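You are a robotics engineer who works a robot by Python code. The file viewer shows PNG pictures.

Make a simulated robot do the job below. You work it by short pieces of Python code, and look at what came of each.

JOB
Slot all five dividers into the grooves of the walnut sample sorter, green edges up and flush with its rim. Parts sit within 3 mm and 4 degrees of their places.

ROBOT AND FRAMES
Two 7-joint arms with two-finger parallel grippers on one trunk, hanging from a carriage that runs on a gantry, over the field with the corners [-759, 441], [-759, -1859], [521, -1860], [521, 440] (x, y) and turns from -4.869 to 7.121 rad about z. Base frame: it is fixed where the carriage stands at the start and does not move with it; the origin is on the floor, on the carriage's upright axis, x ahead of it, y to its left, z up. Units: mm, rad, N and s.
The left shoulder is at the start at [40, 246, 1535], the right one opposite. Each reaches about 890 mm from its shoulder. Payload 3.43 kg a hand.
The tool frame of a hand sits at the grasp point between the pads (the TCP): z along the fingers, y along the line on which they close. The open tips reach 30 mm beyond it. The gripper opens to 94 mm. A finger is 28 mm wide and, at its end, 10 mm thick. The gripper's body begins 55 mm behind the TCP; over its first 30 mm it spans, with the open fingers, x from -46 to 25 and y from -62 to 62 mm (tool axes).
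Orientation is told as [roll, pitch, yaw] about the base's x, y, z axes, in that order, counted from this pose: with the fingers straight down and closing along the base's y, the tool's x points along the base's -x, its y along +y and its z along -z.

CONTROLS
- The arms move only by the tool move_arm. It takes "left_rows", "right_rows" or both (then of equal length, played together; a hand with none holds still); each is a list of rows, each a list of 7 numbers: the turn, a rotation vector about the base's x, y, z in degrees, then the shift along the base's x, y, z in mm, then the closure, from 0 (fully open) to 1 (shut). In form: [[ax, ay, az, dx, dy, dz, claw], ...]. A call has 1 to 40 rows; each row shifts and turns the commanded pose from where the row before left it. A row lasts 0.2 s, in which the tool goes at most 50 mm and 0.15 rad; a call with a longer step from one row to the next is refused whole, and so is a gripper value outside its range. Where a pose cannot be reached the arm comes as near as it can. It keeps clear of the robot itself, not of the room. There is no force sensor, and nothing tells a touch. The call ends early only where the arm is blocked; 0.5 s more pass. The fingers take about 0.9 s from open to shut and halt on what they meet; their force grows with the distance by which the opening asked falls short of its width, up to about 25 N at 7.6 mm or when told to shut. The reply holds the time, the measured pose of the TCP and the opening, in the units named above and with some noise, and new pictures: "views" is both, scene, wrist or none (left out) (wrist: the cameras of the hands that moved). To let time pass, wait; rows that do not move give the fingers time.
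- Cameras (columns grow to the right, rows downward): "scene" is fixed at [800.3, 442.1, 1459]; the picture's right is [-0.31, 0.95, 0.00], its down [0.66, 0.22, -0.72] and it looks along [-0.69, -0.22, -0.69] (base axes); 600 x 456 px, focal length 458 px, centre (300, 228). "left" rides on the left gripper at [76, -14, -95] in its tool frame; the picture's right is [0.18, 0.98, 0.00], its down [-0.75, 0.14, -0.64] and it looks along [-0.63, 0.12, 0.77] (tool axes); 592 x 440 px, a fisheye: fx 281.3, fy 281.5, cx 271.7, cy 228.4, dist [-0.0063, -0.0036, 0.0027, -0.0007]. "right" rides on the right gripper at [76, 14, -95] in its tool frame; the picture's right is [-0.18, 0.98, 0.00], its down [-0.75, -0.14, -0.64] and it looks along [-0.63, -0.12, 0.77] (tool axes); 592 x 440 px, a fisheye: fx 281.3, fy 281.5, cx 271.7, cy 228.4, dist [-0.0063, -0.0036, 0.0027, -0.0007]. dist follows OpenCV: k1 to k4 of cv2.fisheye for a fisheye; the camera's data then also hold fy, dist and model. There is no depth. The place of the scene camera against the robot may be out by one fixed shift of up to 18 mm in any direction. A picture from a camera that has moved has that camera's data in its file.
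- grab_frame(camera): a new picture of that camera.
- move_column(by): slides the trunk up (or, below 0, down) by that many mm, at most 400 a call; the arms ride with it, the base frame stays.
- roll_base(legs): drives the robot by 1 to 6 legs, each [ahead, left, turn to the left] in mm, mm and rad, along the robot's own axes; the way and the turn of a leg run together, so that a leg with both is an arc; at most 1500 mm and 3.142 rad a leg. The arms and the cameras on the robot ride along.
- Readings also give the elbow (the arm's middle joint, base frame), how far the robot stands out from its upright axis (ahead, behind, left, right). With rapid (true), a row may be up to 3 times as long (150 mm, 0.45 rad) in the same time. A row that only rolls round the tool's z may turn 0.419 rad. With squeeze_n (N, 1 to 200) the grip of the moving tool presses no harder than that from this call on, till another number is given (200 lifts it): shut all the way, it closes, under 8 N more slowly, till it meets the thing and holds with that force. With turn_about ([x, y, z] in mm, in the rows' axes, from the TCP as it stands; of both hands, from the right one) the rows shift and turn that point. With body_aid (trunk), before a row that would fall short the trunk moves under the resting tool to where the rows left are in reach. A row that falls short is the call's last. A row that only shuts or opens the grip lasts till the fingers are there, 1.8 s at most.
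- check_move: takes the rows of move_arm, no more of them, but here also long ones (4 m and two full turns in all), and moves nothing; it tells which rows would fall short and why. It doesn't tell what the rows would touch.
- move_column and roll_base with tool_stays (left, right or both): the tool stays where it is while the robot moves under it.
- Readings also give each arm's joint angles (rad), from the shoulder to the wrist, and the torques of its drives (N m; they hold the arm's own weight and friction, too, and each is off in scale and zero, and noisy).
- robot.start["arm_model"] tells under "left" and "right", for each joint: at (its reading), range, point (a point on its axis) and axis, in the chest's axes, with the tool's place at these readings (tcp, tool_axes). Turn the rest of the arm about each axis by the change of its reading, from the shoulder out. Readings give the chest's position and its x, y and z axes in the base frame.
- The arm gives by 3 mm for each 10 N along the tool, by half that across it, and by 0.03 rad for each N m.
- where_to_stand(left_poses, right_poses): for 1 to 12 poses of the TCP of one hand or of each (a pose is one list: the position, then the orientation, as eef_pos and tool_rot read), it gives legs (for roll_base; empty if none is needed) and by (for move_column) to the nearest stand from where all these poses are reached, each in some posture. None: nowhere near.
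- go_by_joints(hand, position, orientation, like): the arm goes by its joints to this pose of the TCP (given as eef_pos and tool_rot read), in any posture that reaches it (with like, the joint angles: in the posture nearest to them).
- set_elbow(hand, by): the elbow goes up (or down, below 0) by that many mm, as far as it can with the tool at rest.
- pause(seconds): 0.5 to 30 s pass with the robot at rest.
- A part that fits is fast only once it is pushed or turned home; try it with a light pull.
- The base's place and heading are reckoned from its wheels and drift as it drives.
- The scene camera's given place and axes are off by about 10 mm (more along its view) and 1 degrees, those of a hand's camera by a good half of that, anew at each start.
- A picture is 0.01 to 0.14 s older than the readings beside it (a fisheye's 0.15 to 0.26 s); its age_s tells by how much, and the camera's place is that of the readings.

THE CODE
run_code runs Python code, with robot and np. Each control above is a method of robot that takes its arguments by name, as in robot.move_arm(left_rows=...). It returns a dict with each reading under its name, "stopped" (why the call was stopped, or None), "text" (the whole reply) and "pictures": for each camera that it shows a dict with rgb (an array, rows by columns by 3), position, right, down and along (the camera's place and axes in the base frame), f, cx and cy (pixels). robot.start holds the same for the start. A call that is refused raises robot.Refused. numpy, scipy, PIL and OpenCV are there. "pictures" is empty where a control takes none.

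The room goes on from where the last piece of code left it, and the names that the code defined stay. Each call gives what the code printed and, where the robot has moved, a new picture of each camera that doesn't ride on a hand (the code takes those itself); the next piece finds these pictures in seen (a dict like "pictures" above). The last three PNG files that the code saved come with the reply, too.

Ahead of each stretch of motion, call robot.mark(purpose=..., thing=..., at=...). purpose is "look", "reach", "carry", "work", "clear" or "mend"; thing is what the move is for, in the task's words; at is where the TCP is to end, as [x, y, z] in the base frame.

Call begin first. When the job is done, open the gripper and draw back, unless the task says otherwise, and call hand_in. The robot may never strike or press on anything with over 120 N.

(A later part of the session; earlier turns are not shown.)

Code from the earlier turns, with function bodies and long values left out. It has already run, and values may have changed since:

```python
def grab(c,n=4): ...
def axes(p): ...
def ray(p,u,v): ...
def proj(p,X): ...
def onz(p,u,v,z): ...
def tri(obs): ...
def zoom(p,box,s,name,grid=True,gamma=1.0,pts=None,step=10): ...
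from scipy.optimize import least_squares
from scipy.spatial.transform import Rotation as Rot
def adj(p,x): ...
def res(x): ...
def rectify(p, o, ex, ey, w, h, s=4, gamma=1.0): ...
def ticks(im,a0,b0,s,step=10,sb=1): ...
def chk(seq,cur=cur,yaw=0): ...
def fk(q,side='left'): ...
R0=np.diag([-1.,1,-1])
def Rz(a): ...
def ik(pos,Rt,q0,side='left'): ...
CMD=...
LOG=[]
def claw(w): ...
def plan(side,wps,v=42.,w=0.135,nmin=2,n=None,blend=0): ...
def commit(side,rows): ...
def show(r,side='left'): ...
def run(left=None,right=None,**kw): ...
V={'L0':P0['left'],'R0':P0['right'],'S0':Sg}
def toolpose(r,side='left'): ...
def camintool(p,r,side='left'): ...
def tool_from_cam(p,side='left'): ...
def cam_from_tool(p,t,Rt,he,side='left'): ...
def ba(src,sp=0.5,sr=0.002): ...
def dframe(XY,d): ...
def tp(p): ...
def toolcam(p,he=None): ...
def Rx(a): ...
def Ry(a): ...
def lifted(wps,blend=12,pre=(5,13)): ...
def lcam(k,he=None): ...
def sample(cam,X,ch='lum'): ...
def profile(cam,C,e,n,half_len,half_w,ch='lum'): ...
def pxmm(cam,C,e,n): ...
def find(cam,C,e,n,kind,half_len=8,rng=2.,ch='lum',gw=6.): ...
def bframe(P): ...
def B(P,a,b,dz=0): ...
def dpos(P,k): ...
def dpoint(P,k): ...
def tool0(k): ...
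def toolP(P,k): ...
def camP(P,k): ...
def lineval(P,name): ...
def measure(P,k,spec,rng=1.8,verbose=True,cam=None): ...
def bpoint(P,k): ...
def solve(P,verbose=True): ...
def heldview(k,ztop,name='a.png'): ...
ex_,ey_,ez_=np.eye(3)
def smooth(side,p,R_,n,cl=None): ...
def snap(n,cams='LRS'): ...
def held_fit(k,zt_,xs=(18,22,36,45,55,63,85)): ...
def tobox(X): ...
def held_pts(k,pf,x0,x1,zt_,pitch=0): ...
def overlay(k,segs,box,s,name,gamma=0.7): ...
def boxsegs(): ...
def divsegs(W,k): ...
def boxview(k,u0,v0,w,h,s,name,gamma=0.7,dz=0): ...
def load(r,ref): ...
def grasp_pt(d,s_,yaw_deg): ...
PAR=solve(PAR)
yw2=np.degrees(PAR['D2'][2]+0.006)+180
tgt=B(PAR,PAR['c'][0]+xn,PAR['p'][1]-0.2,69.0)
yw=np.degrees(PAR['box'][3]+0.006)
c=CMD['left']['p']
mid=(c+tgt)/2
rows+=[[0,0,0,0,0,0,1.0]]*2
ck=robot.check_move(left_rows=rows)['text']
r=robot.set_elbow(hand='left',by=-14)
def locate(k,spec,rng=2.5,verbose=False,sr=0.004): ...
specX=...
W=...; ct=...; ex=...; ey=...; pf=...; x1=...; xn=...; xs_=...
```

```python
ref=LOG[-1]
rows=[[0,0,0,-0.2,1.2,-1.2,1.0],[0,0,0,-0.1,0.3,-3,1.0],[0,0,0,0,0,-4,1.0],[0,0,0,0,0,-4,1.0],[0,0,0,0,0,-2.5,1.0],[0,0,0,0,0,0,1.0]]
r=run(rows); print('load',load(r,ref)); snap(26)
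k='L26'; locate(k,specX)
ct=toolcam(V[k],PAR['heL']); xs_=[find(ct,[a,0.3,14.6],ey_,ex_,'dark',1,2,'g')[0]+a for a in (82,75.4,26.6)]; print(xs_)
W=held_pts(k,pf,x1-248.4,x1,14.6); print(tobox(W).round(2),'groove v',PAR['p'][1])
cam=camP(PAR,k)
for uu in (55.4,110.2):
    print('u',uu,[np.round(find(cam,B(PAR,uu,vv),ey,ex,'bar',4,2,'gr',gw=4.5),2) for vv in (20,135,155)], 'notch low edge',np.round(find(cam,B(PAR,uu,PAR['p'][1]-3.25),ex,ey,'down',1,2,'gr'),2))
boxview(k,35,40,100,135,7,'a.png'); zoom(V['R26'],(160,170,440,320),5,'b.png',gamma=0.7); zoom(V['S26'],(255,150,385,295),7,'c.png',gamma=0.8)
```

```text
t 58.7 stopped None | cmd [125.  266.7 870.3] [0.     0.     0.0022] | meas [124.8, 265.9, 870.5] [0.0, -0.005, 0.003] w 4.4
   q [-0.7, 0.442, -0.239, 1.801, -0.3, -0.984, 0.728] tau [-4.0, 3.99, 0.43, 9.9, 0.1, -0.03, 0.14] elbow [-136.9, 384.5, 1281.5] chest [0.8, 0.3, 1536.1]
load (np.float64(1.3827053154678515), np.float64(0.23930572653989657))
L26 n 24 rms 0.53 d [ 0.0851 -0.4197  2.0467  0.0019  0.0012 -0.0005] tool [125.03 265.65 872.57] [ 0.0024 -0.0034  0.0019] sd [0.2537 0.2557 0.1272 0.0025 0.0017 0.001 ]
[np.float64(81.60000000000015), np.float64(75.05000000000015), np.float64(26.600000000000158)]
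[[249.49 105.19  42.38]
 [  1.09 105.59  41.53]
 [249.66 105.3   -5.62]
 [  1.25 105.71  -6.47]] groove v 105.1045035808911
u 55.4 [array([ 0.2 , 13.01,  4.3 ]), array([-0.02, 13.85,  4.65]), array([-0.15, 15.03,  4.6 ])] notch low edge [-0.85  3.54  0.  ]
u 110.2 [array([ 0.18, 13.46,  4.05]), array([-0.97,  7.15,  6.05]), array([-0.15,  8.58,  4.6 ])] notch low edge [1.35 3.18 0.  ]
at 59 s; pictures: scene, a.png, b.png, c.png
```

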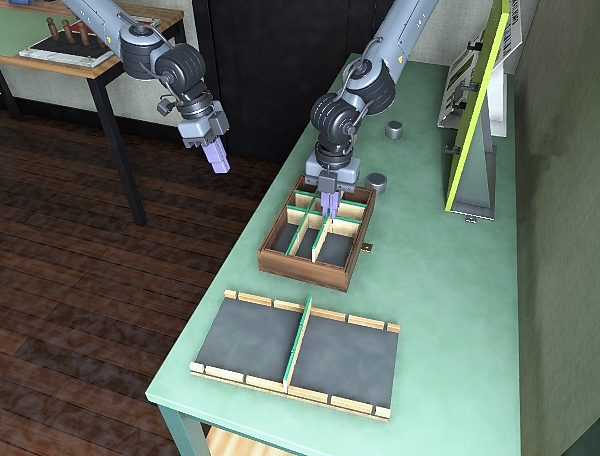

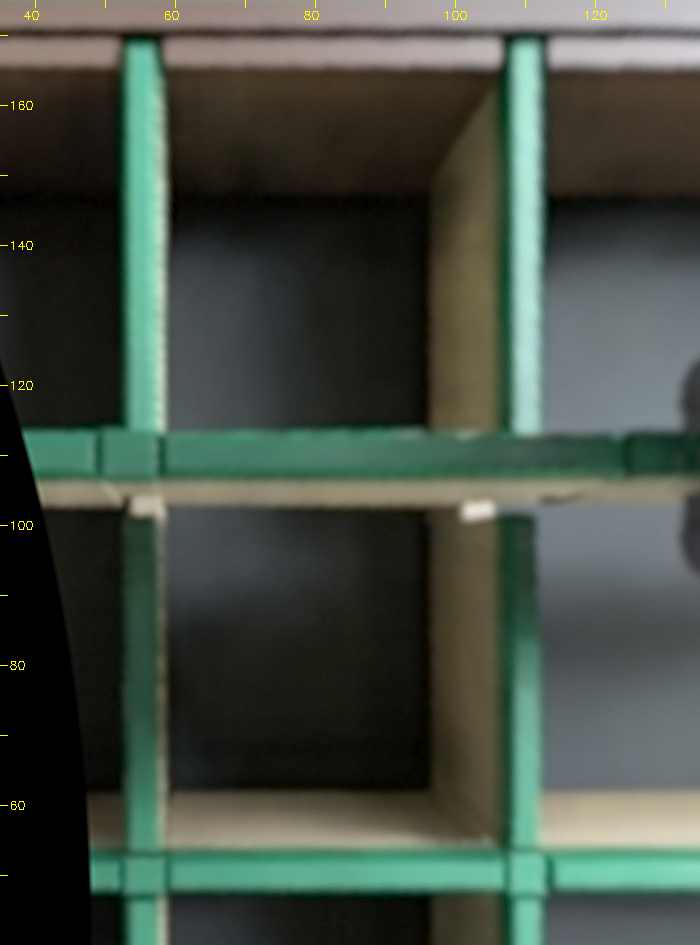

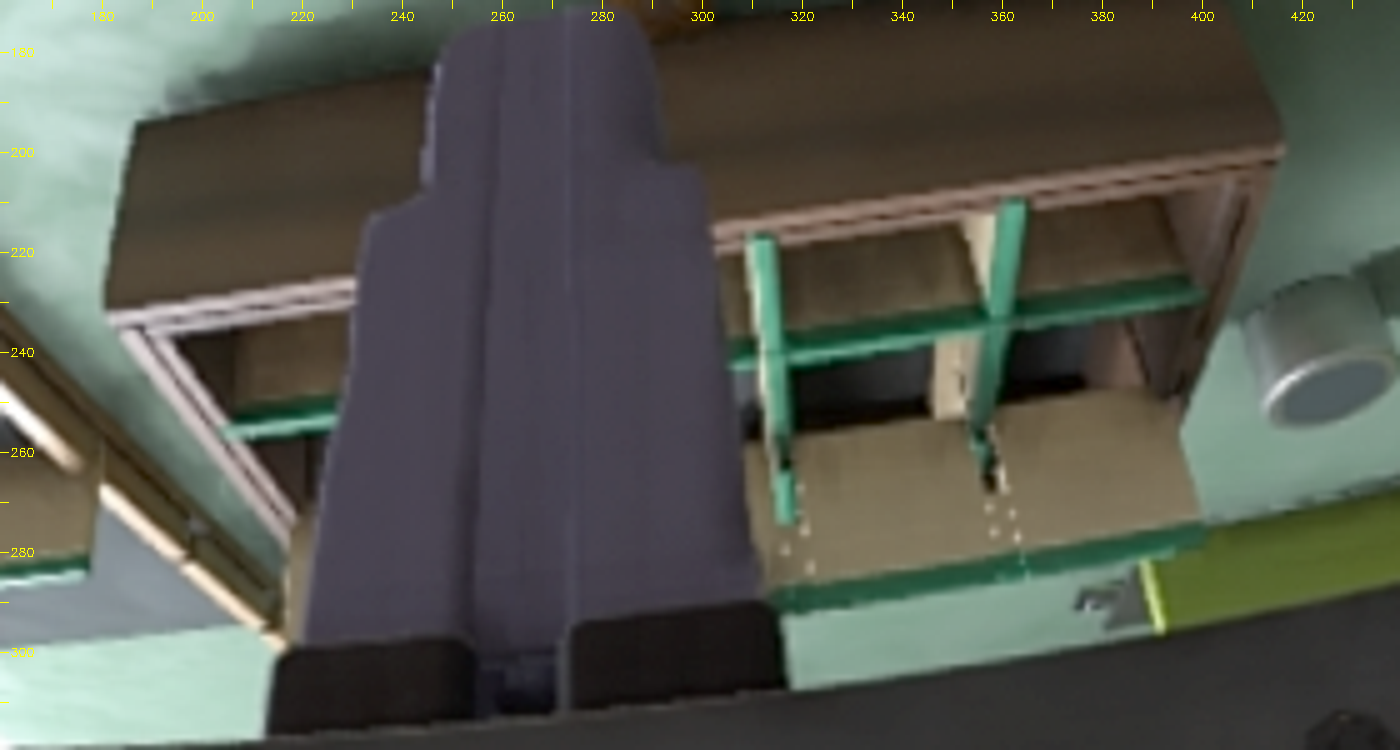

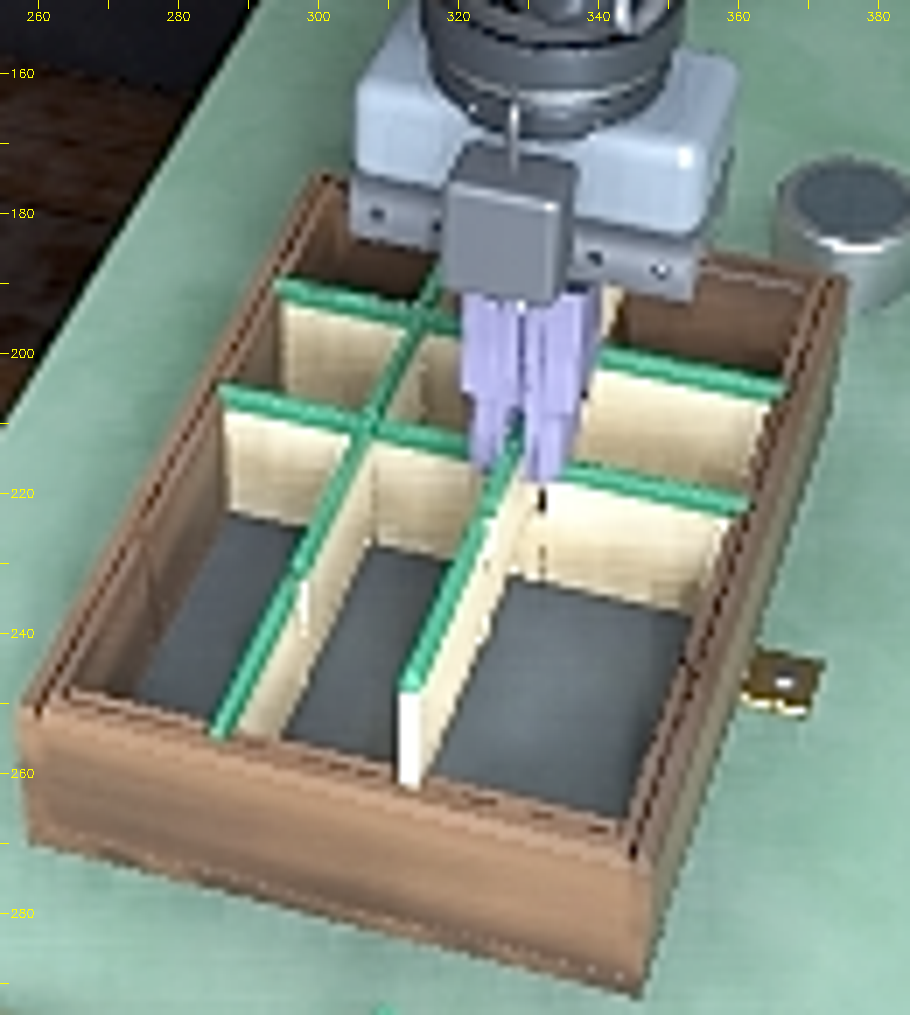

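```python
ref=LOG[-1]
rows=[[0,0,0,-0.2,-0.8,-4,1.0],[0,0,0,0,0,-6,1.0],[0,0,0,0,0,-5,1.0],[0,0,0,0,0,-4,1.0],[0,0,0,0,0,-2.5,1.0]]
r=run(rows); F,dz=load(r,ref); print('load',F,dz)
if F<7 and dz<2.5:
    c=CMD['left']['p']; r=run(smooth('left',[c[0],c[1],828.5],CMD['left']['R'],4)+[[0,0,0,0,0,0,1.0]]); print('load',load(r,ref))
snap(27); print(tp(V['L27']))
zoom(V['L27'],(0,0,592,300),2,'c.png',gamma=.7,step=20); zoom(V['R27'],(160,170,440,320),5,'b.png',gamma=0.7); zoom(V['S27'],(255,150,385,295),7,'a.png',gamma=0.8)
```

```text
t 60.0 stopped None | cmd [124.8 265.9 848.8] [0.     0.     0.0022] | meas [124.0, 265.5, 849.9] [0.0, -0.005, 0.003] w 4.4
   q [-0.66, 0.433, -0.276, 1.717, -0.258, -0.939, 0.7] tau [-4.15, 3.63, 0.26, 9.47, 0.08, 0.04, 0.13] elbow [-128.1, 381.9, 1273.0] chest [0.8, 0.3, 1536.1]
load 1.5768672137678479 0.392333341261633
t 61.1 stopped None | cmd [124.8 265.9 828.5] [0.     0.     0.0022] | meas [125.3, 264.9, 831.1] [0.0, -0.003, 0.001] w 4.4
   q [-0.621, 0.421, -0.302, 1.641, -0.234, -0.902, 0.679] tau [-3.8, 3.61, 0.72, 7.64, -0.14, -0.3, 0.22] elbow [-117.9, 378.3, 1268.6] chest [0.8, 0.4, 1536.3]
load (np.float64(8.557323462414338), np.float64(2.290719441492456))
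(array([125.69, 264.28, 830.48]), array([ 0.0004, -0.0023,  0.0019]))
at 61 s; pictures: scene, c.png, b.png, a.png
```

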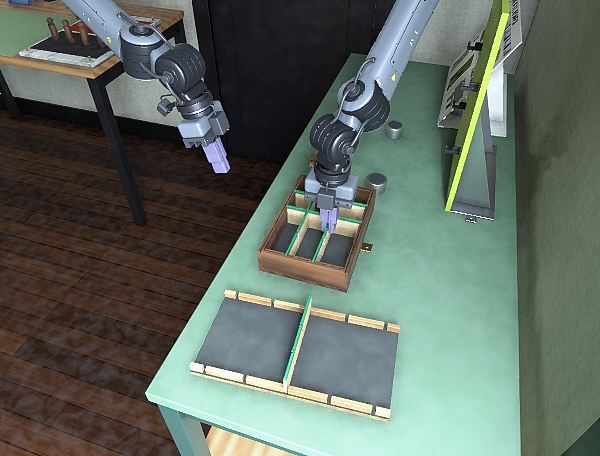

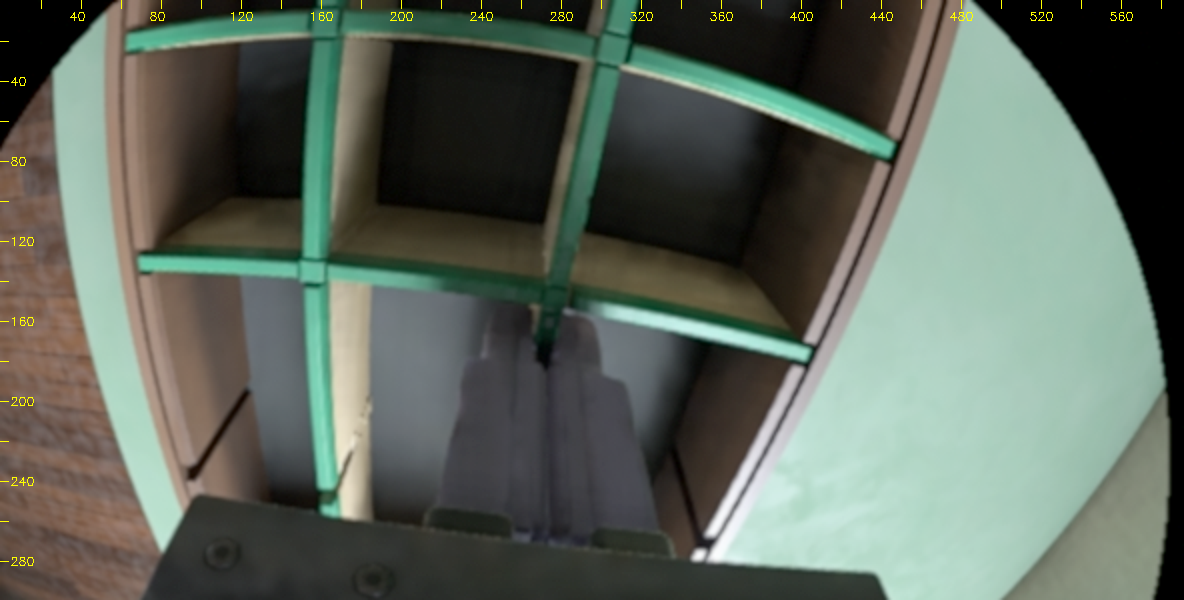

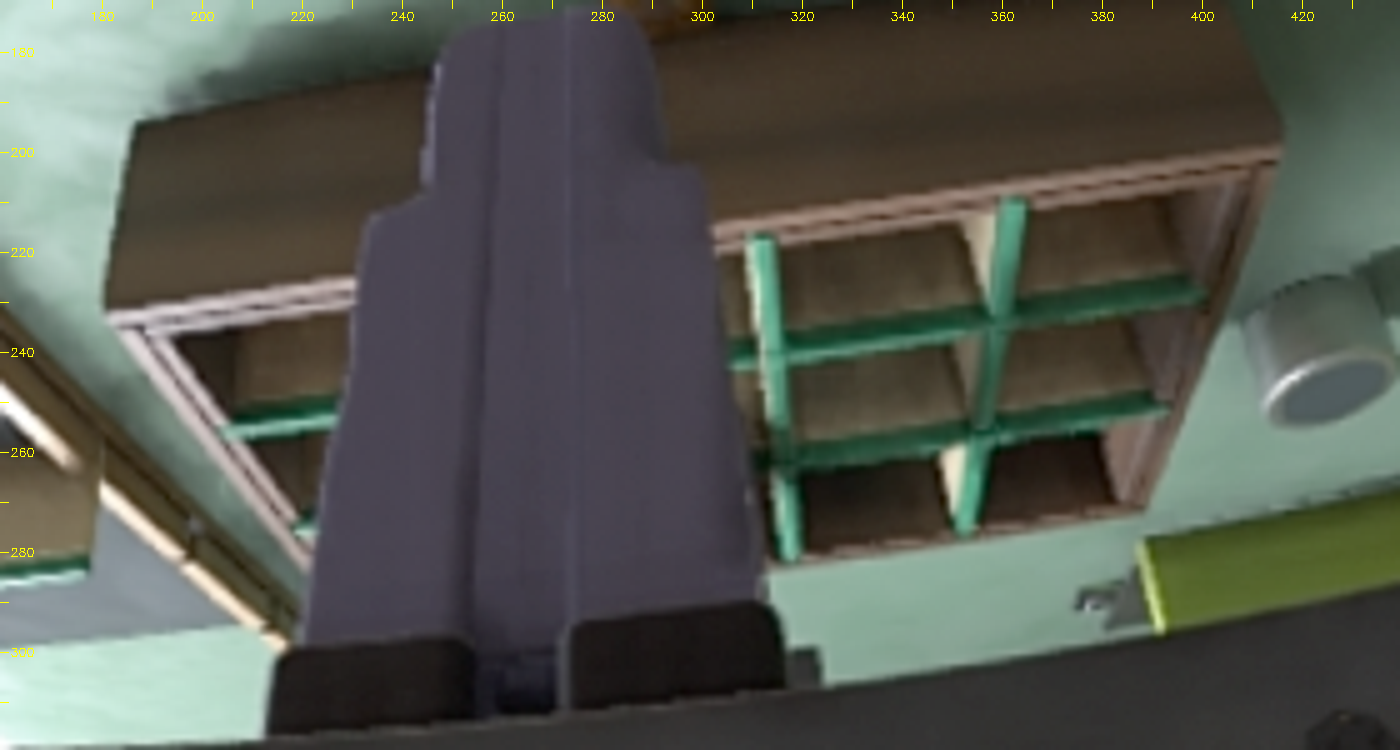

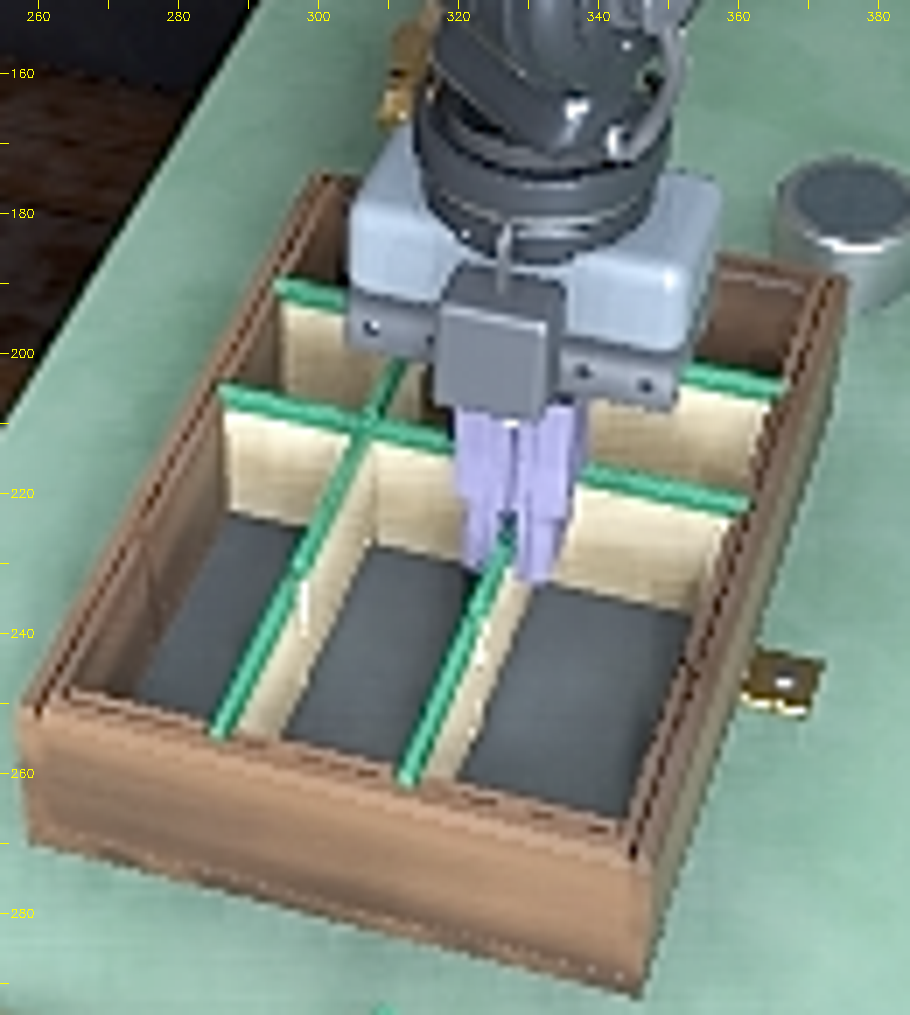

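```python
def simrows(q,rows,Wt=np.ones(7)):
    q=np.array(q,float); p,Rt,_=fk(q); el=[]
    for r_ in rows:
        for j in range(2):
            p=p+np.array(r_[3:6])/2; Rt=Rot.from_rotvec(np.radians(r_[:3])/2).as_matrix()@Rt
            for it in range(2):
                p0,Rq,_=fk(q); J=np.zeros((6,7))
                for i in range(7):
                    p1,R1_,_=fk(q+np.eye(7)[i]*1e-5); J[:3,i]=(p1-p0)/1e-5; J[3:,i]=Rot.from_matrix(R1_@Rq.T).as_rotvec()/1e-5
                q=q+Wt*(np.linalg.pinv(J*Wt)@np.r_[p-p0,Rot.from_matrix(Rt@Rq.T).as_rotvec()])
        el.append(fk(q)[2][3]+[0,0,1535.5])
    return q,np.array(el)
test=[[0,0,0,0,0,35,1]]*2+[[0,0,-94.3/13,-312.7/13,-97.6/13,40/13,1]]*13
q,el=simrows([0.11,0.03,0.304,1.002,0.017,-1.112,-0.251],test); print(q.round(2),el[-1].round(),'real elbow [-197 362 1321]')
test=[[0,0,0,0,0,35,1]]*2+[[0,0,-184/24,-270/24,47/24,-15/24,1]]*24
q,el=simrows([0.068,-0.202,0.145,1.084,0.459,-1.082,2.667],test); print(q.round(2),el[-1].round(),'real elbow [-100 440 1293]')
robot.mark(purpose='clear',thing='long divider with two notches down',at=[125,265,875])
r=run([[0,0,0,0,0,0,claw(24)]])
c=CMD['left']['p']
g3=grasp_pt(3,91.4,4)+[-0.8,-0.4,-0.3]; yw3=np.degrees(PAR['D3'][2]+0.004); print(g3,yw3)
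robot.mark(purpose='reach',thing='short divider with both notches down',at=[float(a) for a in g3.round()])
rows=plan('left',[([c[0],c[1],880],0.13,claw(24)),([g3[0],g3[1],888],yw3,claw(24)),(g3,yw3,claw(24))],blend=14)
rows+=[[0,0,0,0,0,0,claw(24)]]*2
print(simrows(r['left_joint angles'],rows)[1].round()[::2])
ck=robot.check_move(left_rows=rows)['text']; print(ck)
if ck.startswith('every'):
    r=run(rows); snap(28); print(tp(V['L28']))
    zoom(V['L28'],(0,0,592,300),2,'a.png',step=20,gamma=0.8); zoom(V['R28'],(160,170,440,320),5,'b.png',gamma=0.7)
    ct=heldview('L28',15.2,'c.png')
```

```text
[-0.93  0.37 -0.1   2.06 -0.29 -1.07 -0.96] [-195.  366. 1320.] real elbow [-197 362 1321]
[-0.62  0.66 -0.43  1.86 -0.39 -0.96  1.07] [ -95.  445. 1295.] real elbow [-100 440 1293]
t 61.9 stopped None | cmd [124.8 265.9 828.5] [0.     0.     0.0022] | meas [124.5, 265.4, 829.5] [0.0, -0.005, 0.001] w 24.3
   q [-0.62, 0.421, -0.304, 1.637, -0.232, -0.899, 0.677] tau [-4.02, 3.96, 0.6, 8.94, 0.05, 0.0, 0.15] elbow [-119.2, 375.0, 1264.4] chest [0.8, 0.3, 1536.0]
[406.80900298 289.97236592 830.9       ] 4.095921852589814
[[-127.  381. 1271.]
 [-114.  365. 1257.]
 [ -57.  336. 1222.]
 [  14.  319. 1204.]
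 [  83.  317. 1206.]
 [ 107.  320. 1210.]
 [ 107.  320. 1210.]]
every row is in reach
t 64.6 stopped None | cmd [406.8 290.  830.9] [0.     0.     0.0715] | meas [406.8, 288.7, 831.2] [0.001, -0.003, 0.07] w 24.3
   q [0.106, 0.225, -0.141, 1.033, -0.492, -1.054, 0.628] tau [15.39, 4.35, 0.92, 10.08, 0.08, 0.04, 0.21] elbow [106.8, 317.5, 1208.7] chest [0.8, 0.3, 1536.1]
(array([406.34, 289.7 , 831.34]), array([ 0.0016, -0.0016,  0.0725]))
at 65 s; pictures: scene, a.png, b.png, c.png
```

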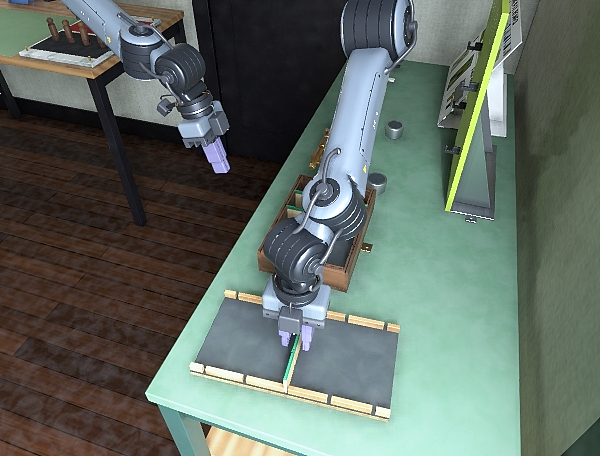

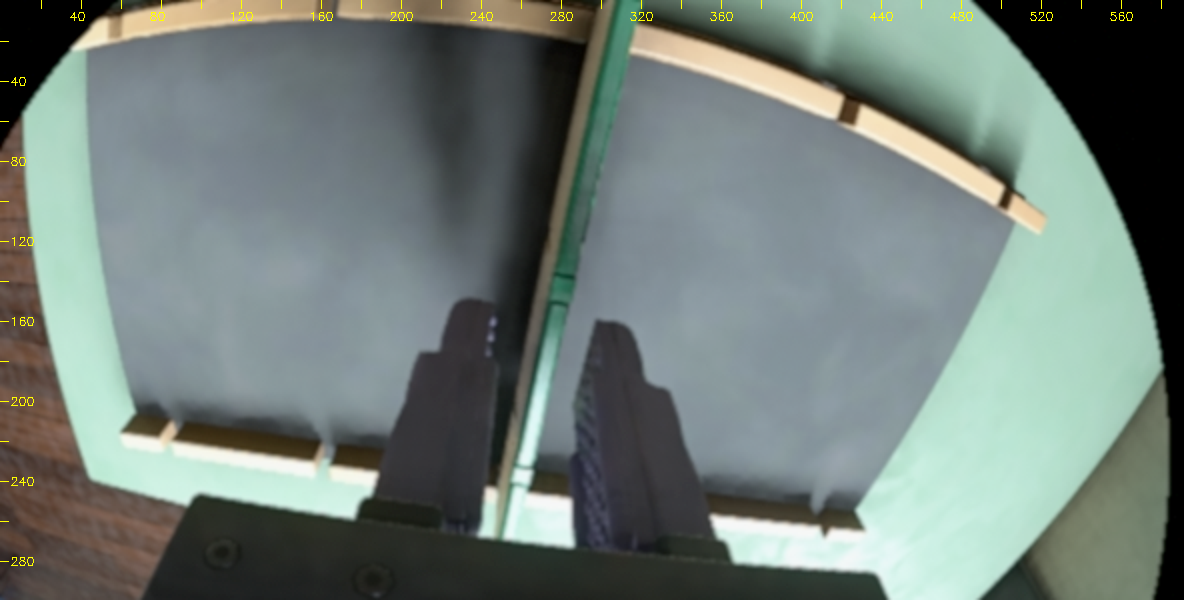

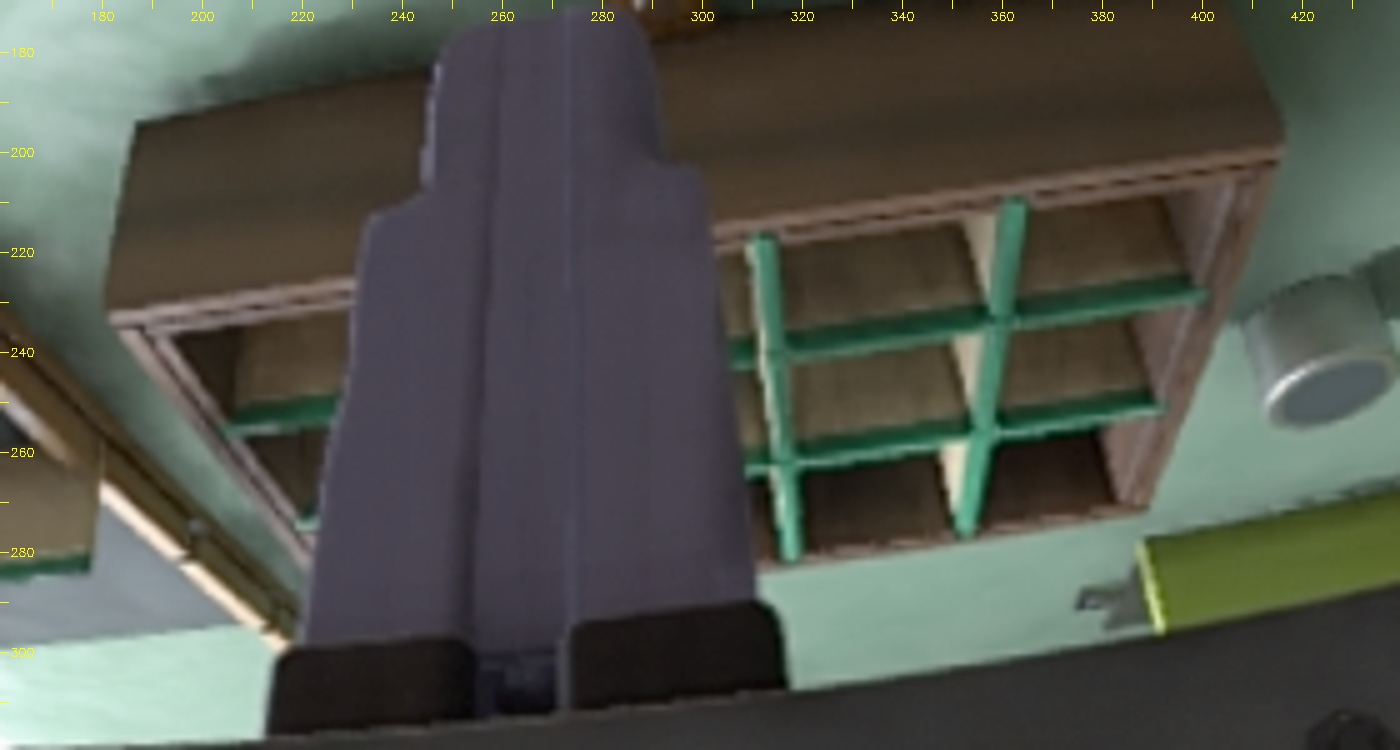

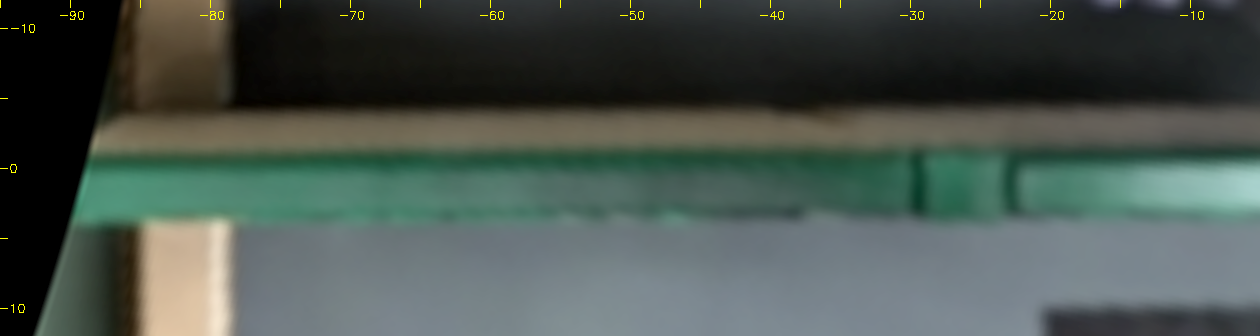

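```python
r=run([[0,0,0,0,1.2,0,claw(18)],[0,0,0,0,0,0,1.0],[0,0,0,0,0,0,1.0],[0,0,0,0,0,0,1.0]])
snap(29,'L'); ct=heldview('L29',15.2,'c.png'); print(tp(V['L29']))
xs_=[find(ct,[a,0.3,15.2],ey_,ex_,'dark',1,2,'g')[0]+a for a in (29.5,23)]; print(xs_); xn=np.mean(xs_)
tgt=B(PAR,PAR['c'][2],PAR['p'][1]-xn,69.0); yw=-90+np.degrees(PAR['box'][3]+0.005); print(tgt,yw)
c=CMD['left']['p']
rows=lifted([([c[0],c[1],898],yw3,1.0),([tgt[0],tgt[1],903],yw,1.0),(tgt,yw,1.0)],pre=(6,14))
rows+=[[0,0,0,0,0,0,1.0]]*2
q,el=simrows(r['left_joint angles'],rows+[[0,0,0,0,0,-18,1]]*3); print(q.round(2)); 
for e_ in el: print(e_.round(), round(float(np.linalg.norm(e_-[min(e_[0],-45),495,1197]))))
print(robot.check_move(left_rows=rows)['text'])
```

```text
t 65.9 stopped None | cmd [406.8 291.2 830.9] [0.     0.     0.0715] | meas [406.6, 290.8, 832.0] [0.001, -0.005, 0.07] w 4.4
   q [0.108, 0.225, -0.14, 1.03, -0.492, -1.052, 0.627] tau [15.62, 3.76, 0.93, 9.85, 0.0, 0.01, 0.17] elbow [107.5, 316.8, 1210.4] chest [0.8, 0.3, 1536.1]
(array([406.6 , 290.18, 831.26]), array([ 0.0014, -0.0032,  0.0724]))
[np.float64(29.250000000000153), np.float64(22.65000000000015)]
[171.09059727 239.29983728 884.98153263] -89.9318740276971
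[-0.25  0.66 -0.77  1.59 -0.41 -0.89 -0.3 ]
[ 103.  318. 1209.] 231
[  96.  318. 1208.] 226
[  86.  315. 1206.] 223
[  71.  311. 1203.] 218
[  55.  317. 1203.] 204
[  40.  325. 1205.] 190
[  26.  335. 1207.] 175
[  14.  347. 1212.] 160
[   2.  360. 1217.] 144
[  -7.  375. 1224.] 128
[ -15.  391. 1233.] 114
[ -21.  407. 1242.] 102
[ -25.  422. 1252.] 93
[ -27.  437. 1262.] 89
[ -27.  451. 1272.] 89
[ -24.  458. 1277.] 91
[ -22.  456. 1275.] 90
[ -22.  456. 1275.] 90
[ -22.  456. 1275.] 90
[ -17.  450. 1270.] 90
[ -13.  444. 1264.] 90
[  -9.  437. 1258.] 92
every row is in reach
at 66 s; pictures: scene, c.png
```

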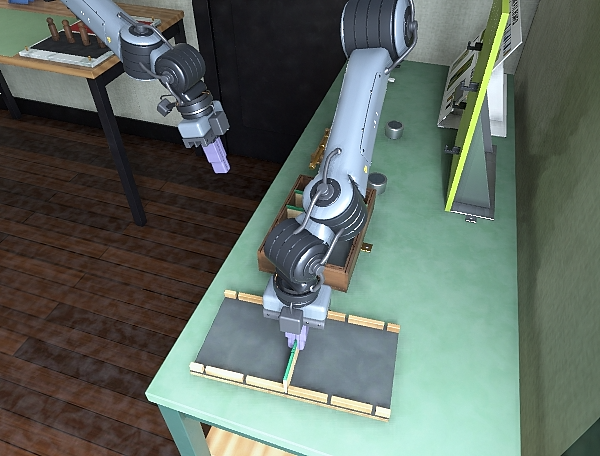

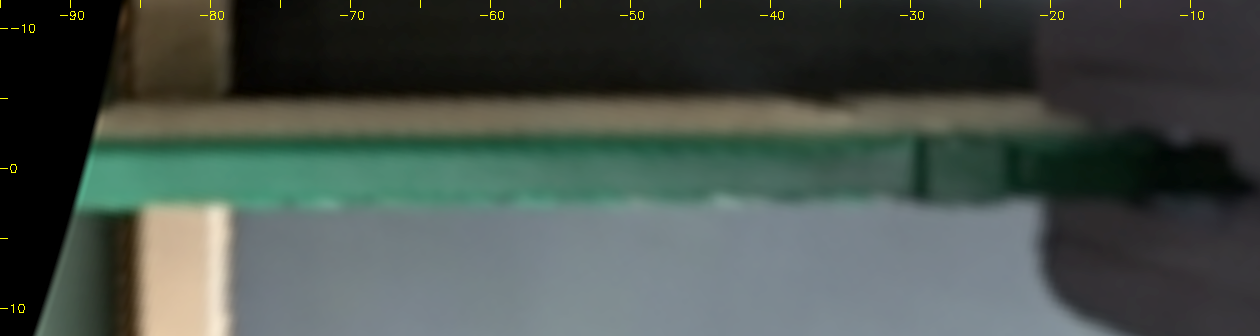

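```python
lift=[[0,0,0,0,0,float(d),1.0] for d in (6,14,22,18,8)]
q1,el=simrows(r['left_joint angles'],lift); print(el[-1].round())
def nullmove(q,dy):
    p,Rt,pts=fk(q); ye=pts[3][1]+dy
    s=least_squares(lambda x:np.r_[fk(x)[0]-p,300*Rot.from_matrix(fk(x)[1]@Rt.T).as_rotvec(),fk(x)[2][3][1]-ye],q); return s.x
keep=CMD['left']['p'].copy(); CMD['left']['p']=keep+[0,0,68]
carry=plan('left',[([tgt[0],tgt[1],903],yw,1.0),(tgt,yw,1.0)],blend=10)+[[0,0,0,0,0,0,1.0]]*2
CMD['left']['p']=keep
for dy in (0,-20,-40,-60,-80):
    q2=nullmove(q1,dy); q3,e2=simrows(q2,carry+[[0,0,0,0,0,-18,1]]*3)
    print(dy,(fk(q2)[2][3]+[0,0,1535.5]).round(1),'end',e2[-4].round(),q3.round(2),'min dist',min(round(float(np.linalg.norm(e_-[min(e_[0],-45),495,1197]))) for e_ in e2))
for n_ in (5,7):
    qm,e1=simrows(q1,carry[:n_]); print('mid',n_,e1[-1].round())
    for dy in (-50,-80,-110):
        q2=nullmove(qm,dy); q3,e2=simrows(q2,carry[n_:]+[[0,0,0,0,0,-18,1]]*3)
        print('  ',dy,(fk(q2)[2][3]+[0,0,1535.5]).round(1),'end',e2[-4].round(),q3.round(2),'min dist',min(round(float(np.linalg.norm(e_-[min(e_[0],-45),495,1197]))) for e_ in e2))
```

```text
[  77.  308. 1203.]
0 [  77.   307.8 1203. ] end [ -22.  456. 1275.] [-0.25  0.66 -0.77  1.59 -0.41 -0.89 -0.3 ] min dist 89
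-20 [  68.4  287.8 1199.1] end [ -44.  440. 1269.] [-0.32  0.61 -0.66  1.59 -0.39 -0.91 -0.41] min dist 90
-40 [  62.8  267.8 1196.8] end [ -72.  415. 1263.] [-0.4   0.53 -0.54  1.6  -0.36 -0.94 -0.56] min dist 102
-60 [  62.3  247.8 1196.1] end [-104.  377. 1256.] [-0.48  0.42 -0.39  1.6  -0.3  -0.97 -0.78] min dist 129
-80 [  68.4  227.8 1197. ] end [-130.  328. 1252.] [-0.54  0.27 -0.24  1.6  -0.19 -1.   -1.07] min dist 172
mid 5 [  13.  347. 1212.]
   -50 [ -12.1  297.1 1203.2] end [ -64.  424. 1265.] [-0.37  0.56 -0.58  1.59 -0.37 -0.93 -0.51] min dist 97
   -80 [ -22.   267.1 1201.7] end [ -97.  386. 1257.] [-0.46  0.45 -0.42  1.6  -0.31 -0.97 -0.73] min dist 122
   -110 [ -23.8  237.1 1201.5] end [-130.  326. 1252.] [-0.54  0.26 -0.23  1.6  -0.19 -1.01 -1.08] min dist 173
mid 7 [  -8.  375. 1225.]
   -50 [ -37.   325.4 1213.7] end [ -59.  428. 1266.] [-0.36  0.57 -0.6   1.59 -0.38 -0.92 -0.48] min dist 95
   -80 [ -49.9  295.4 1211.1] end [ -85.  402. 1260.] [-0.43  0.49 -0.48  1.6  -0.34 -0.95 -0.64] min dist 111
   -110 [ -58.5  265.4 1210.5] end [-114.  361. 1255.] [-0.5   0.37 -0.33  1.6  -0.26 -0.99 -0.88] min dist 143
at 66 s; pictures: none, as the robot has not moved
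```

```python
robot.mark(purpose='carry',thing='short divider with both notches down',at=[171,239,831])
r=run(lift)
r=robot.set_elbow(hand='left',by=-10); LOG.append(r); show(r)
carry=plan('left',[([tgt[0],tgt[1],903],yw,1.0),(tgt,yw,1.0)],blend=10)+[[0,0,0,0,0,0,1.0]]*2
q3,e2=simrows(r['left_joint angles'],carry+[[0,0,0,0,0,-18,1]]*3); md=min(float(np.linalg.norm(e_-[min(e_[0],-45),495,1197])) for e_ in e2); print(md,e2[-4].round())
ck=robot.check_move(left_rows=carry)['text']; print(ck)
if md>112 and ck.startswith('every'):
    r=run(carry); snap(30); print(tp(V['L30']))
    zoom(V['L30'],(0,0,592,300),2,'a.png',step=20,gamma=0.7); zoom(V['S30'],(255,150,385,295),7,'b.png',gamma=0.8)
    ct=heldview('L30',15.2,'c.png')
```

```text
t 67.3 stopped None | cmd [406.8 291.2 898.9] [0.     0.     0.0715] | meas [405.2, 290.9, 898.7] [0.002, -0.003, 0.071] w 4.4
   q [0.016, 0.178, 0.033, 1.326, -0.674, -1.285, 0.689] tau [15.47, 3.11, 1.02, 11.42, -0.05, -0.1, 0.15] elbow [76.2, 309.1, 1205.9] chest [0.8, 0.3, 1536.1]
t 68.1 stopped None | cmd [406.8 291.2 898.9] [0.     0.     0.0715] | meas [405.5, 290.6, 898.7] [-0.004, -0.002, 0.073] w 4.4
   q [-0.012, 0.099, 0.091, 1.36, -0.443, -1.332, 0.415] tau [13.42, 3.29, 0.3, 11.75, 0.07, 0.08, 0.22] elbow [67.7, 281.9, 1200.3] chest [0.7, 0.2, 1535.9]
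91.85920458834919 [ -51.  434. 1267.]
every row is in reach
at 68 s; pictures: scene
```

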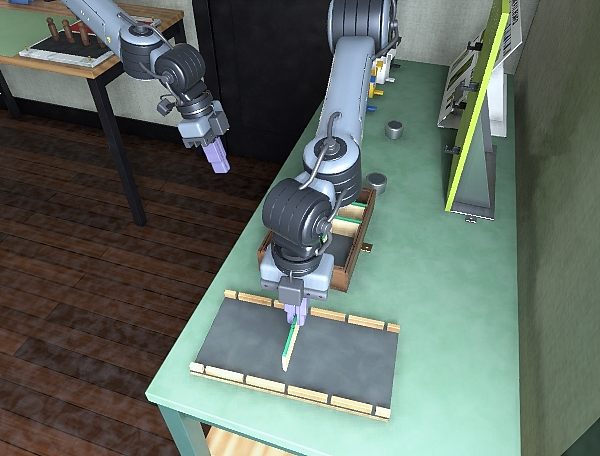

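```python
q0=np.array(LOG[-1]['left_joint angles'])
dist=lambda e_: float(np.linalg.norm(e_-[min(e_[0],-45),495,1197]))
cur=CMD['left']['p']
# other row paths: turn early / turn late / higher
for name,wps in [('turn early',[([360,280,901],yw+10,1.0),([tgt[0],tgt[1],903],yw,1.0),(tgt,yw,1.0)]),('turn late',[([200,245,903],yw3-15,1.0),([tgt[0],tgt[1],903],yw,1.0),(tgt,yw,1.0)]),
                 ('bow right',[([290,200,903],(yw+yw3)/2,1.0),([tgt[0],tgt[1],903],yw,1.0),(tgt,yw,1.0)]),('bow left',[([270,320,903],(yw+yw3)/2,1.0),([tgt[0],tgt[1],903],yw,1.0),(tgt,yw,1.0)])]:
    rr=plan('left',wps,blend=15); q3,e2=simrows(q0,rr+[[0,0,0,0,0,-18,1]]*3); print(name,len(rr),e2[-4].round(),round(min(map(dist,e2))))
for zz in (915,935):
    qe,_=simrows(q0,plan('left',[([tgt[0],tgt[1],zz],yw,1.0)])); qe=nullmove(qe,330-fk(qe)[2][3][1]); print(zz,qe.round(3))
    for t in np.linspace(0,1,7):
        p,Rt,pts=fk(q0+(qe-q0)*t); ends=[p+Rt@[xx,0,64] for xx in(-78,91)]
        print('  ',(p+[0,0,1535.5]).round(),Rot.from_matrix(Rt@R0.T).as_euler('xyz').round(2),'lowest corner',round(min(e[2] for e in ends)+1535.5),'elbow',(pts[3]+[0,0,1535.5]).round())
```

```text
turn early 18 [ -58.  429. 1266.] 95
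turn late 17 [ -41.  442. 1270.] 89
bow right 14 [ -39.  444. 1270.] 89
bow left 14 [ -63.  424. 1265.] 97
915 [-0.669  0.261 -0.121  1.925 -0.367 -1.202 -0.965]
   [407. 290. 900.] [-0.   -0.    0.07] lowest corner 836 elbow [  67.  282. 1198.]
   [369. 291. 893.] [ 0.02  0.   -0.19] lowest corner 829 elbow [  30.  290. 1198.]
   [330. 288. 890.] [ 0.04  0.01 -0.46] lowest corner 825 elbow [  -6.  298. 1203.]
   [291. 281. 891.] [ 0.04  0.03 -0.74] lowest corner 825 elbow [ -42.  306. 1211.]
   [251. 270. 895.] [ 0.03  0.03 -1.02] lowest corner 829 elbow [ -76.  314. 1223.]
   [211. 255. 903.] [ 0.01  0.02 -1.29] lowest corner 838 elbow [-109.  322. 1239.]
   [172. 238. 916.] [-0.   -0.   -1.57] lowest corner 852 elbow [-139.  330. 1259.]
935 [-0.687  0.258 -0.086  1.991 -0.469 -1.244 -0.889]
   [407. 290. 900.] [-0.   -0.    0.07] lowest corner 836 elbow [  67.  282. 1198.]
   [369. 291. 896.] [ 0.02 -0.   -0.19] lowest corner 832 elbow [  29.  290. 1198.]
   [329. 288. 896.] [ 0.04  0.01 -0.46] lowest corner 831 elbow [  -8.  298. 1203.]
   [290. 281. 900.] [ 0.04  0.02 -0.74] lowest corner 834 elbow [ -45.  306. 1212.]
   [250. 270. 908.] [ 0.03  0.03 -1.01] lowest corner 842 elbow [ -80.  314. 1225.]
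   [211. 255. 920.] [ 0.01  0.02 -1.29] lowest corner 854 elbow [-113.  322. 1241.]
   [172. 238. 936.] [-0.   -0.   -1.57] lowest corner 872 elbow [-144.  330. 1262.]
at 68 s; pictures: none, as the robot has not moved
```

```python
carry=plan('left',[([260,258,948],yw+35,1.0),([tgt[0],tgt[1],950],yw,1.0)],blend=25)
q3,e2=simrows(q0,carry); md=min(map(dist,e2)); print(len(carry),e2[-1].round(),[round(dist(e_)) for e_ in e2])
for dy in(-60,-90,-120): 
    q4=nullmove(q3,dy); q5,e5=simrows(q4,[[0,0,0,0,0,-30,1]]*4); print(dy,(fk(q4)[2][3]+[0,0,1535.5]).round(),e5[-1].round(),round(min(map(dist,e5))))
ck=robot.check_move(left_rows=carry)['text']; print(ck)
if md>108 and ck.startswith('every'):
    r=run(carry)
```

```text
14 [ -94.  408. 1268.] [235, 227, 221, 215, 211, 208, 206, 201, 190, 172, 151, 130, 117, 112]
-60 [-136.  348. 1263.] [ -75.  377. 1243.] 126
-90 [-151.  318. 1264.] [ -93.  348. 1240.] 153
-120 [-162.  288. 1265.] [-110.  308. 1237.] 191
every row is in reach
t 71.3 stopped None | cmd [171.1 239.3 950. ] [ 0.      0.     -1.5696] | meas [171.1, 238.7, 950.7] [0.001, 0.003, -1.567] w 4.4
   q [-0.565, 0.534, -0.246, 2.018, -0.852, -1.185, -0.241] tau [-0.76, 4.19, 1.48, 10.42, -0.06, 0.04, 0.2] elbow [-91.7, 412.9, 1271.7] chest [0.8, 0.4, 1535.8]
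at 71 s; pictures: scene
```

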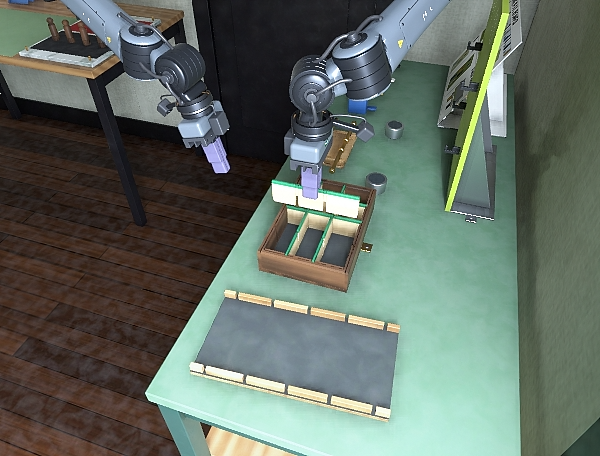

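```python
down=smooth('left',tgt,CMD['left']['R'],4)+[[0,0,0,0,0,0,1.0]]*2
q5,e5=simrows(LOG[-1]['left_joint angles'],down+[[0,0,0,0,0,-18,1]]*3); print('without',e5[-1].round(),round(min(map(dist,e5))))
r=robot.set_elbow(hand='left',by=-12); LOG.append(r); show(r)
q5,e5=simrows(r['left_joint angles'],down+[[0,0,0,0,0,-18,1]]*3); md=min(map(dist,e5)); print('with',e5[-4].round(),e5[-1].round(),[round(dist(e_)) for e_ in e5])
```

```text
without [ -42.  414. 1251.] 96
t 71.8 stopped None | cmd [171.1 239.3 950. ] [ 0.      0.     -1.5696] | meas [171.4, 238.6, 950.7] [0.001, 0.003, -1.567] w 4.4
   q [-0.565, 0.532, -0.246, 2.018, -0.853, -1.185, -0.241] tau [0.34, 4.05, 1.13, 10.32, -0.01, -0.04, 0.15] elbow [-92.0, 408.8, 1269.1] chest [0.8, 0.3, 1535.8]
with [ -62.  426. 1265.] [ -42.  413. 1251.] [107, 101, 98, 97, 97, 97, 96, 96, 98]
at 72 s; pictures: scene
```

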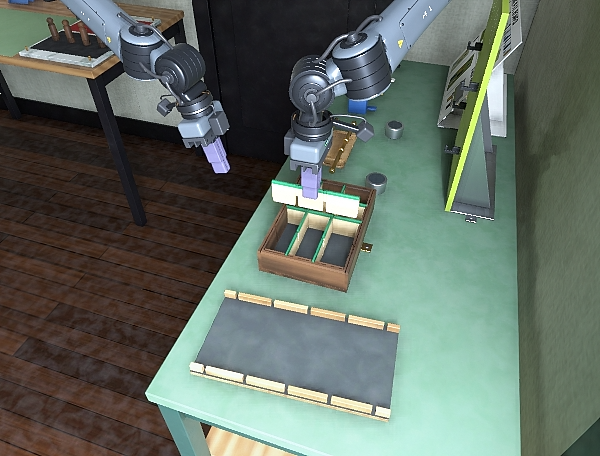

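```python
q0=np.array(LOG[-1]['left_joint angles'])
qe,_=simrows(q0,[[0,0,0,0,0,-26.5,1]]*2); qe=nullmove(qe,345-fk(qe)[2][3][1]); print(qe.round(3))
for t in np.linspace(0,1,6):
    p,Rt,pts=fk(q0+(qe-q0)*t); ends=[p+Rt@[xx,0,64] for xx in(-78,91)]
    print('  ',(p+[0,0,1535.5]).round(),Rot.from_matrix(Rt@R0.T).as_euler('xyz').round(2),'lowest corner',round(min(e[2] for e in ends)+1535.5),'elbow',(pts[3]+[0,0,1535.5]).round(),round(dist(pts[3]+[0,0,1535.5])))
q5,e5=simrows(qe,[[0,0,0,0,0,-17,1]]*4); print(e5[-1].round(),round(min(map(dist,e5))))
pos=[float(tgt[0]),float(tgt[1]),897.]
r=robot.go_by_joints(hand='left',position=pos,orientation=[0,0,float(np.radians(yw))],like=[float(a) for a in qe]); LOG.append(r)
CMD['left']['p']=np.array(pos); CMD['left']['R']=Rz(np.radians(yw)); show(r)
r=run([[0,0,0,0,0,-6,1.0],[0,0,0,0,0,-4,1.0],[0,0,0,0,0,-2,1.0],[0,0,0,0,0,0,1.0],[0,0,0,0,0,0,1.0]]) if abs(r['left_eef_pos'][2]-897)<2.5 else r
snap(30); print(tp(V['L30']))
zoom(V['L30'],(0,0,592,300),2,'a.png',step=20,gamma=0.7); zoom(V['S30'],(255,150,385,295),7,'b.png',gamma=0.8)
ct=heldview('L30',15.2,'c.png')
```

```text
[-0.636  0.313 -0.186  1.862 -0.332 -1.154 -0.924]
   [171. 237. 951.] [ 0.    0.   -1.57] lowest corner 887 elbow [ -93.  411. 1269.] 111
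   [174. 234. 941.] [ 0.01 -0.01 -1.57] lowest corner 876 elbow [-100.  399. 1266.] 118
   [177. 232. 930.] [ 0.01 -0.01 -1.57] lowest corner 865 elbow [-107.  386. 1262.] 127
   [177. 233. 919.] [ 0.01 -0.01 -1.57] lowest corner 854 elbow [-114.  372. 1260.] 138
   [175. 234. 909.] [ 0.01 -0.01 -1.57] lowest corner 844 elbow [-121.  359. 1258.] 149
   [171. 237. 898.] [ 0.    0.   -1.57] lowest corner 834 elbow [-128.  345. 1256.] 161
[ -95.  346. 1239.] 155
t 73.2 stopped None | cmd [171.1 239.3 897. ] [ 0.      0.     -1.5696] | meas [171.2, 240.5, 896.3] [0.003, -0.003, -1.568] w 4.4
   q [-0.632, 0.335, -0.187, 1.862, -0.374, -1.141, -0.873] tau [-3.32, 3.58, 0.08, 10.74, 0.05, -0.09, 0.21] elbow [-127.1, 352.6, 1258.9] chest [0.2, 0.9, 1534.7]
t 74.2 stopped None | cmd [171.1 239.3 885. ] [ 0.      0.     -1.5696] | meas [170.8, 240.2, 884.9] [0.003, -0.003, -1.568] w 4.4
   q [-0.611, 0.344, -0.215, 1.819, -0.347, -1.114, -0.876] tau [-2.63, 3.08, 0.73, 10.4, -0.04, 0.03, 0.18] elbow [-119.3, 356.1, 1253.8] chest [0.1, 0.8, 1534.6]
(array([172.38, 239.92, 884.94]), array([ 0.0048, -0.0036, -1.5666]))
at 74 s; pictures: scene, a.png, b.png, c.png
```

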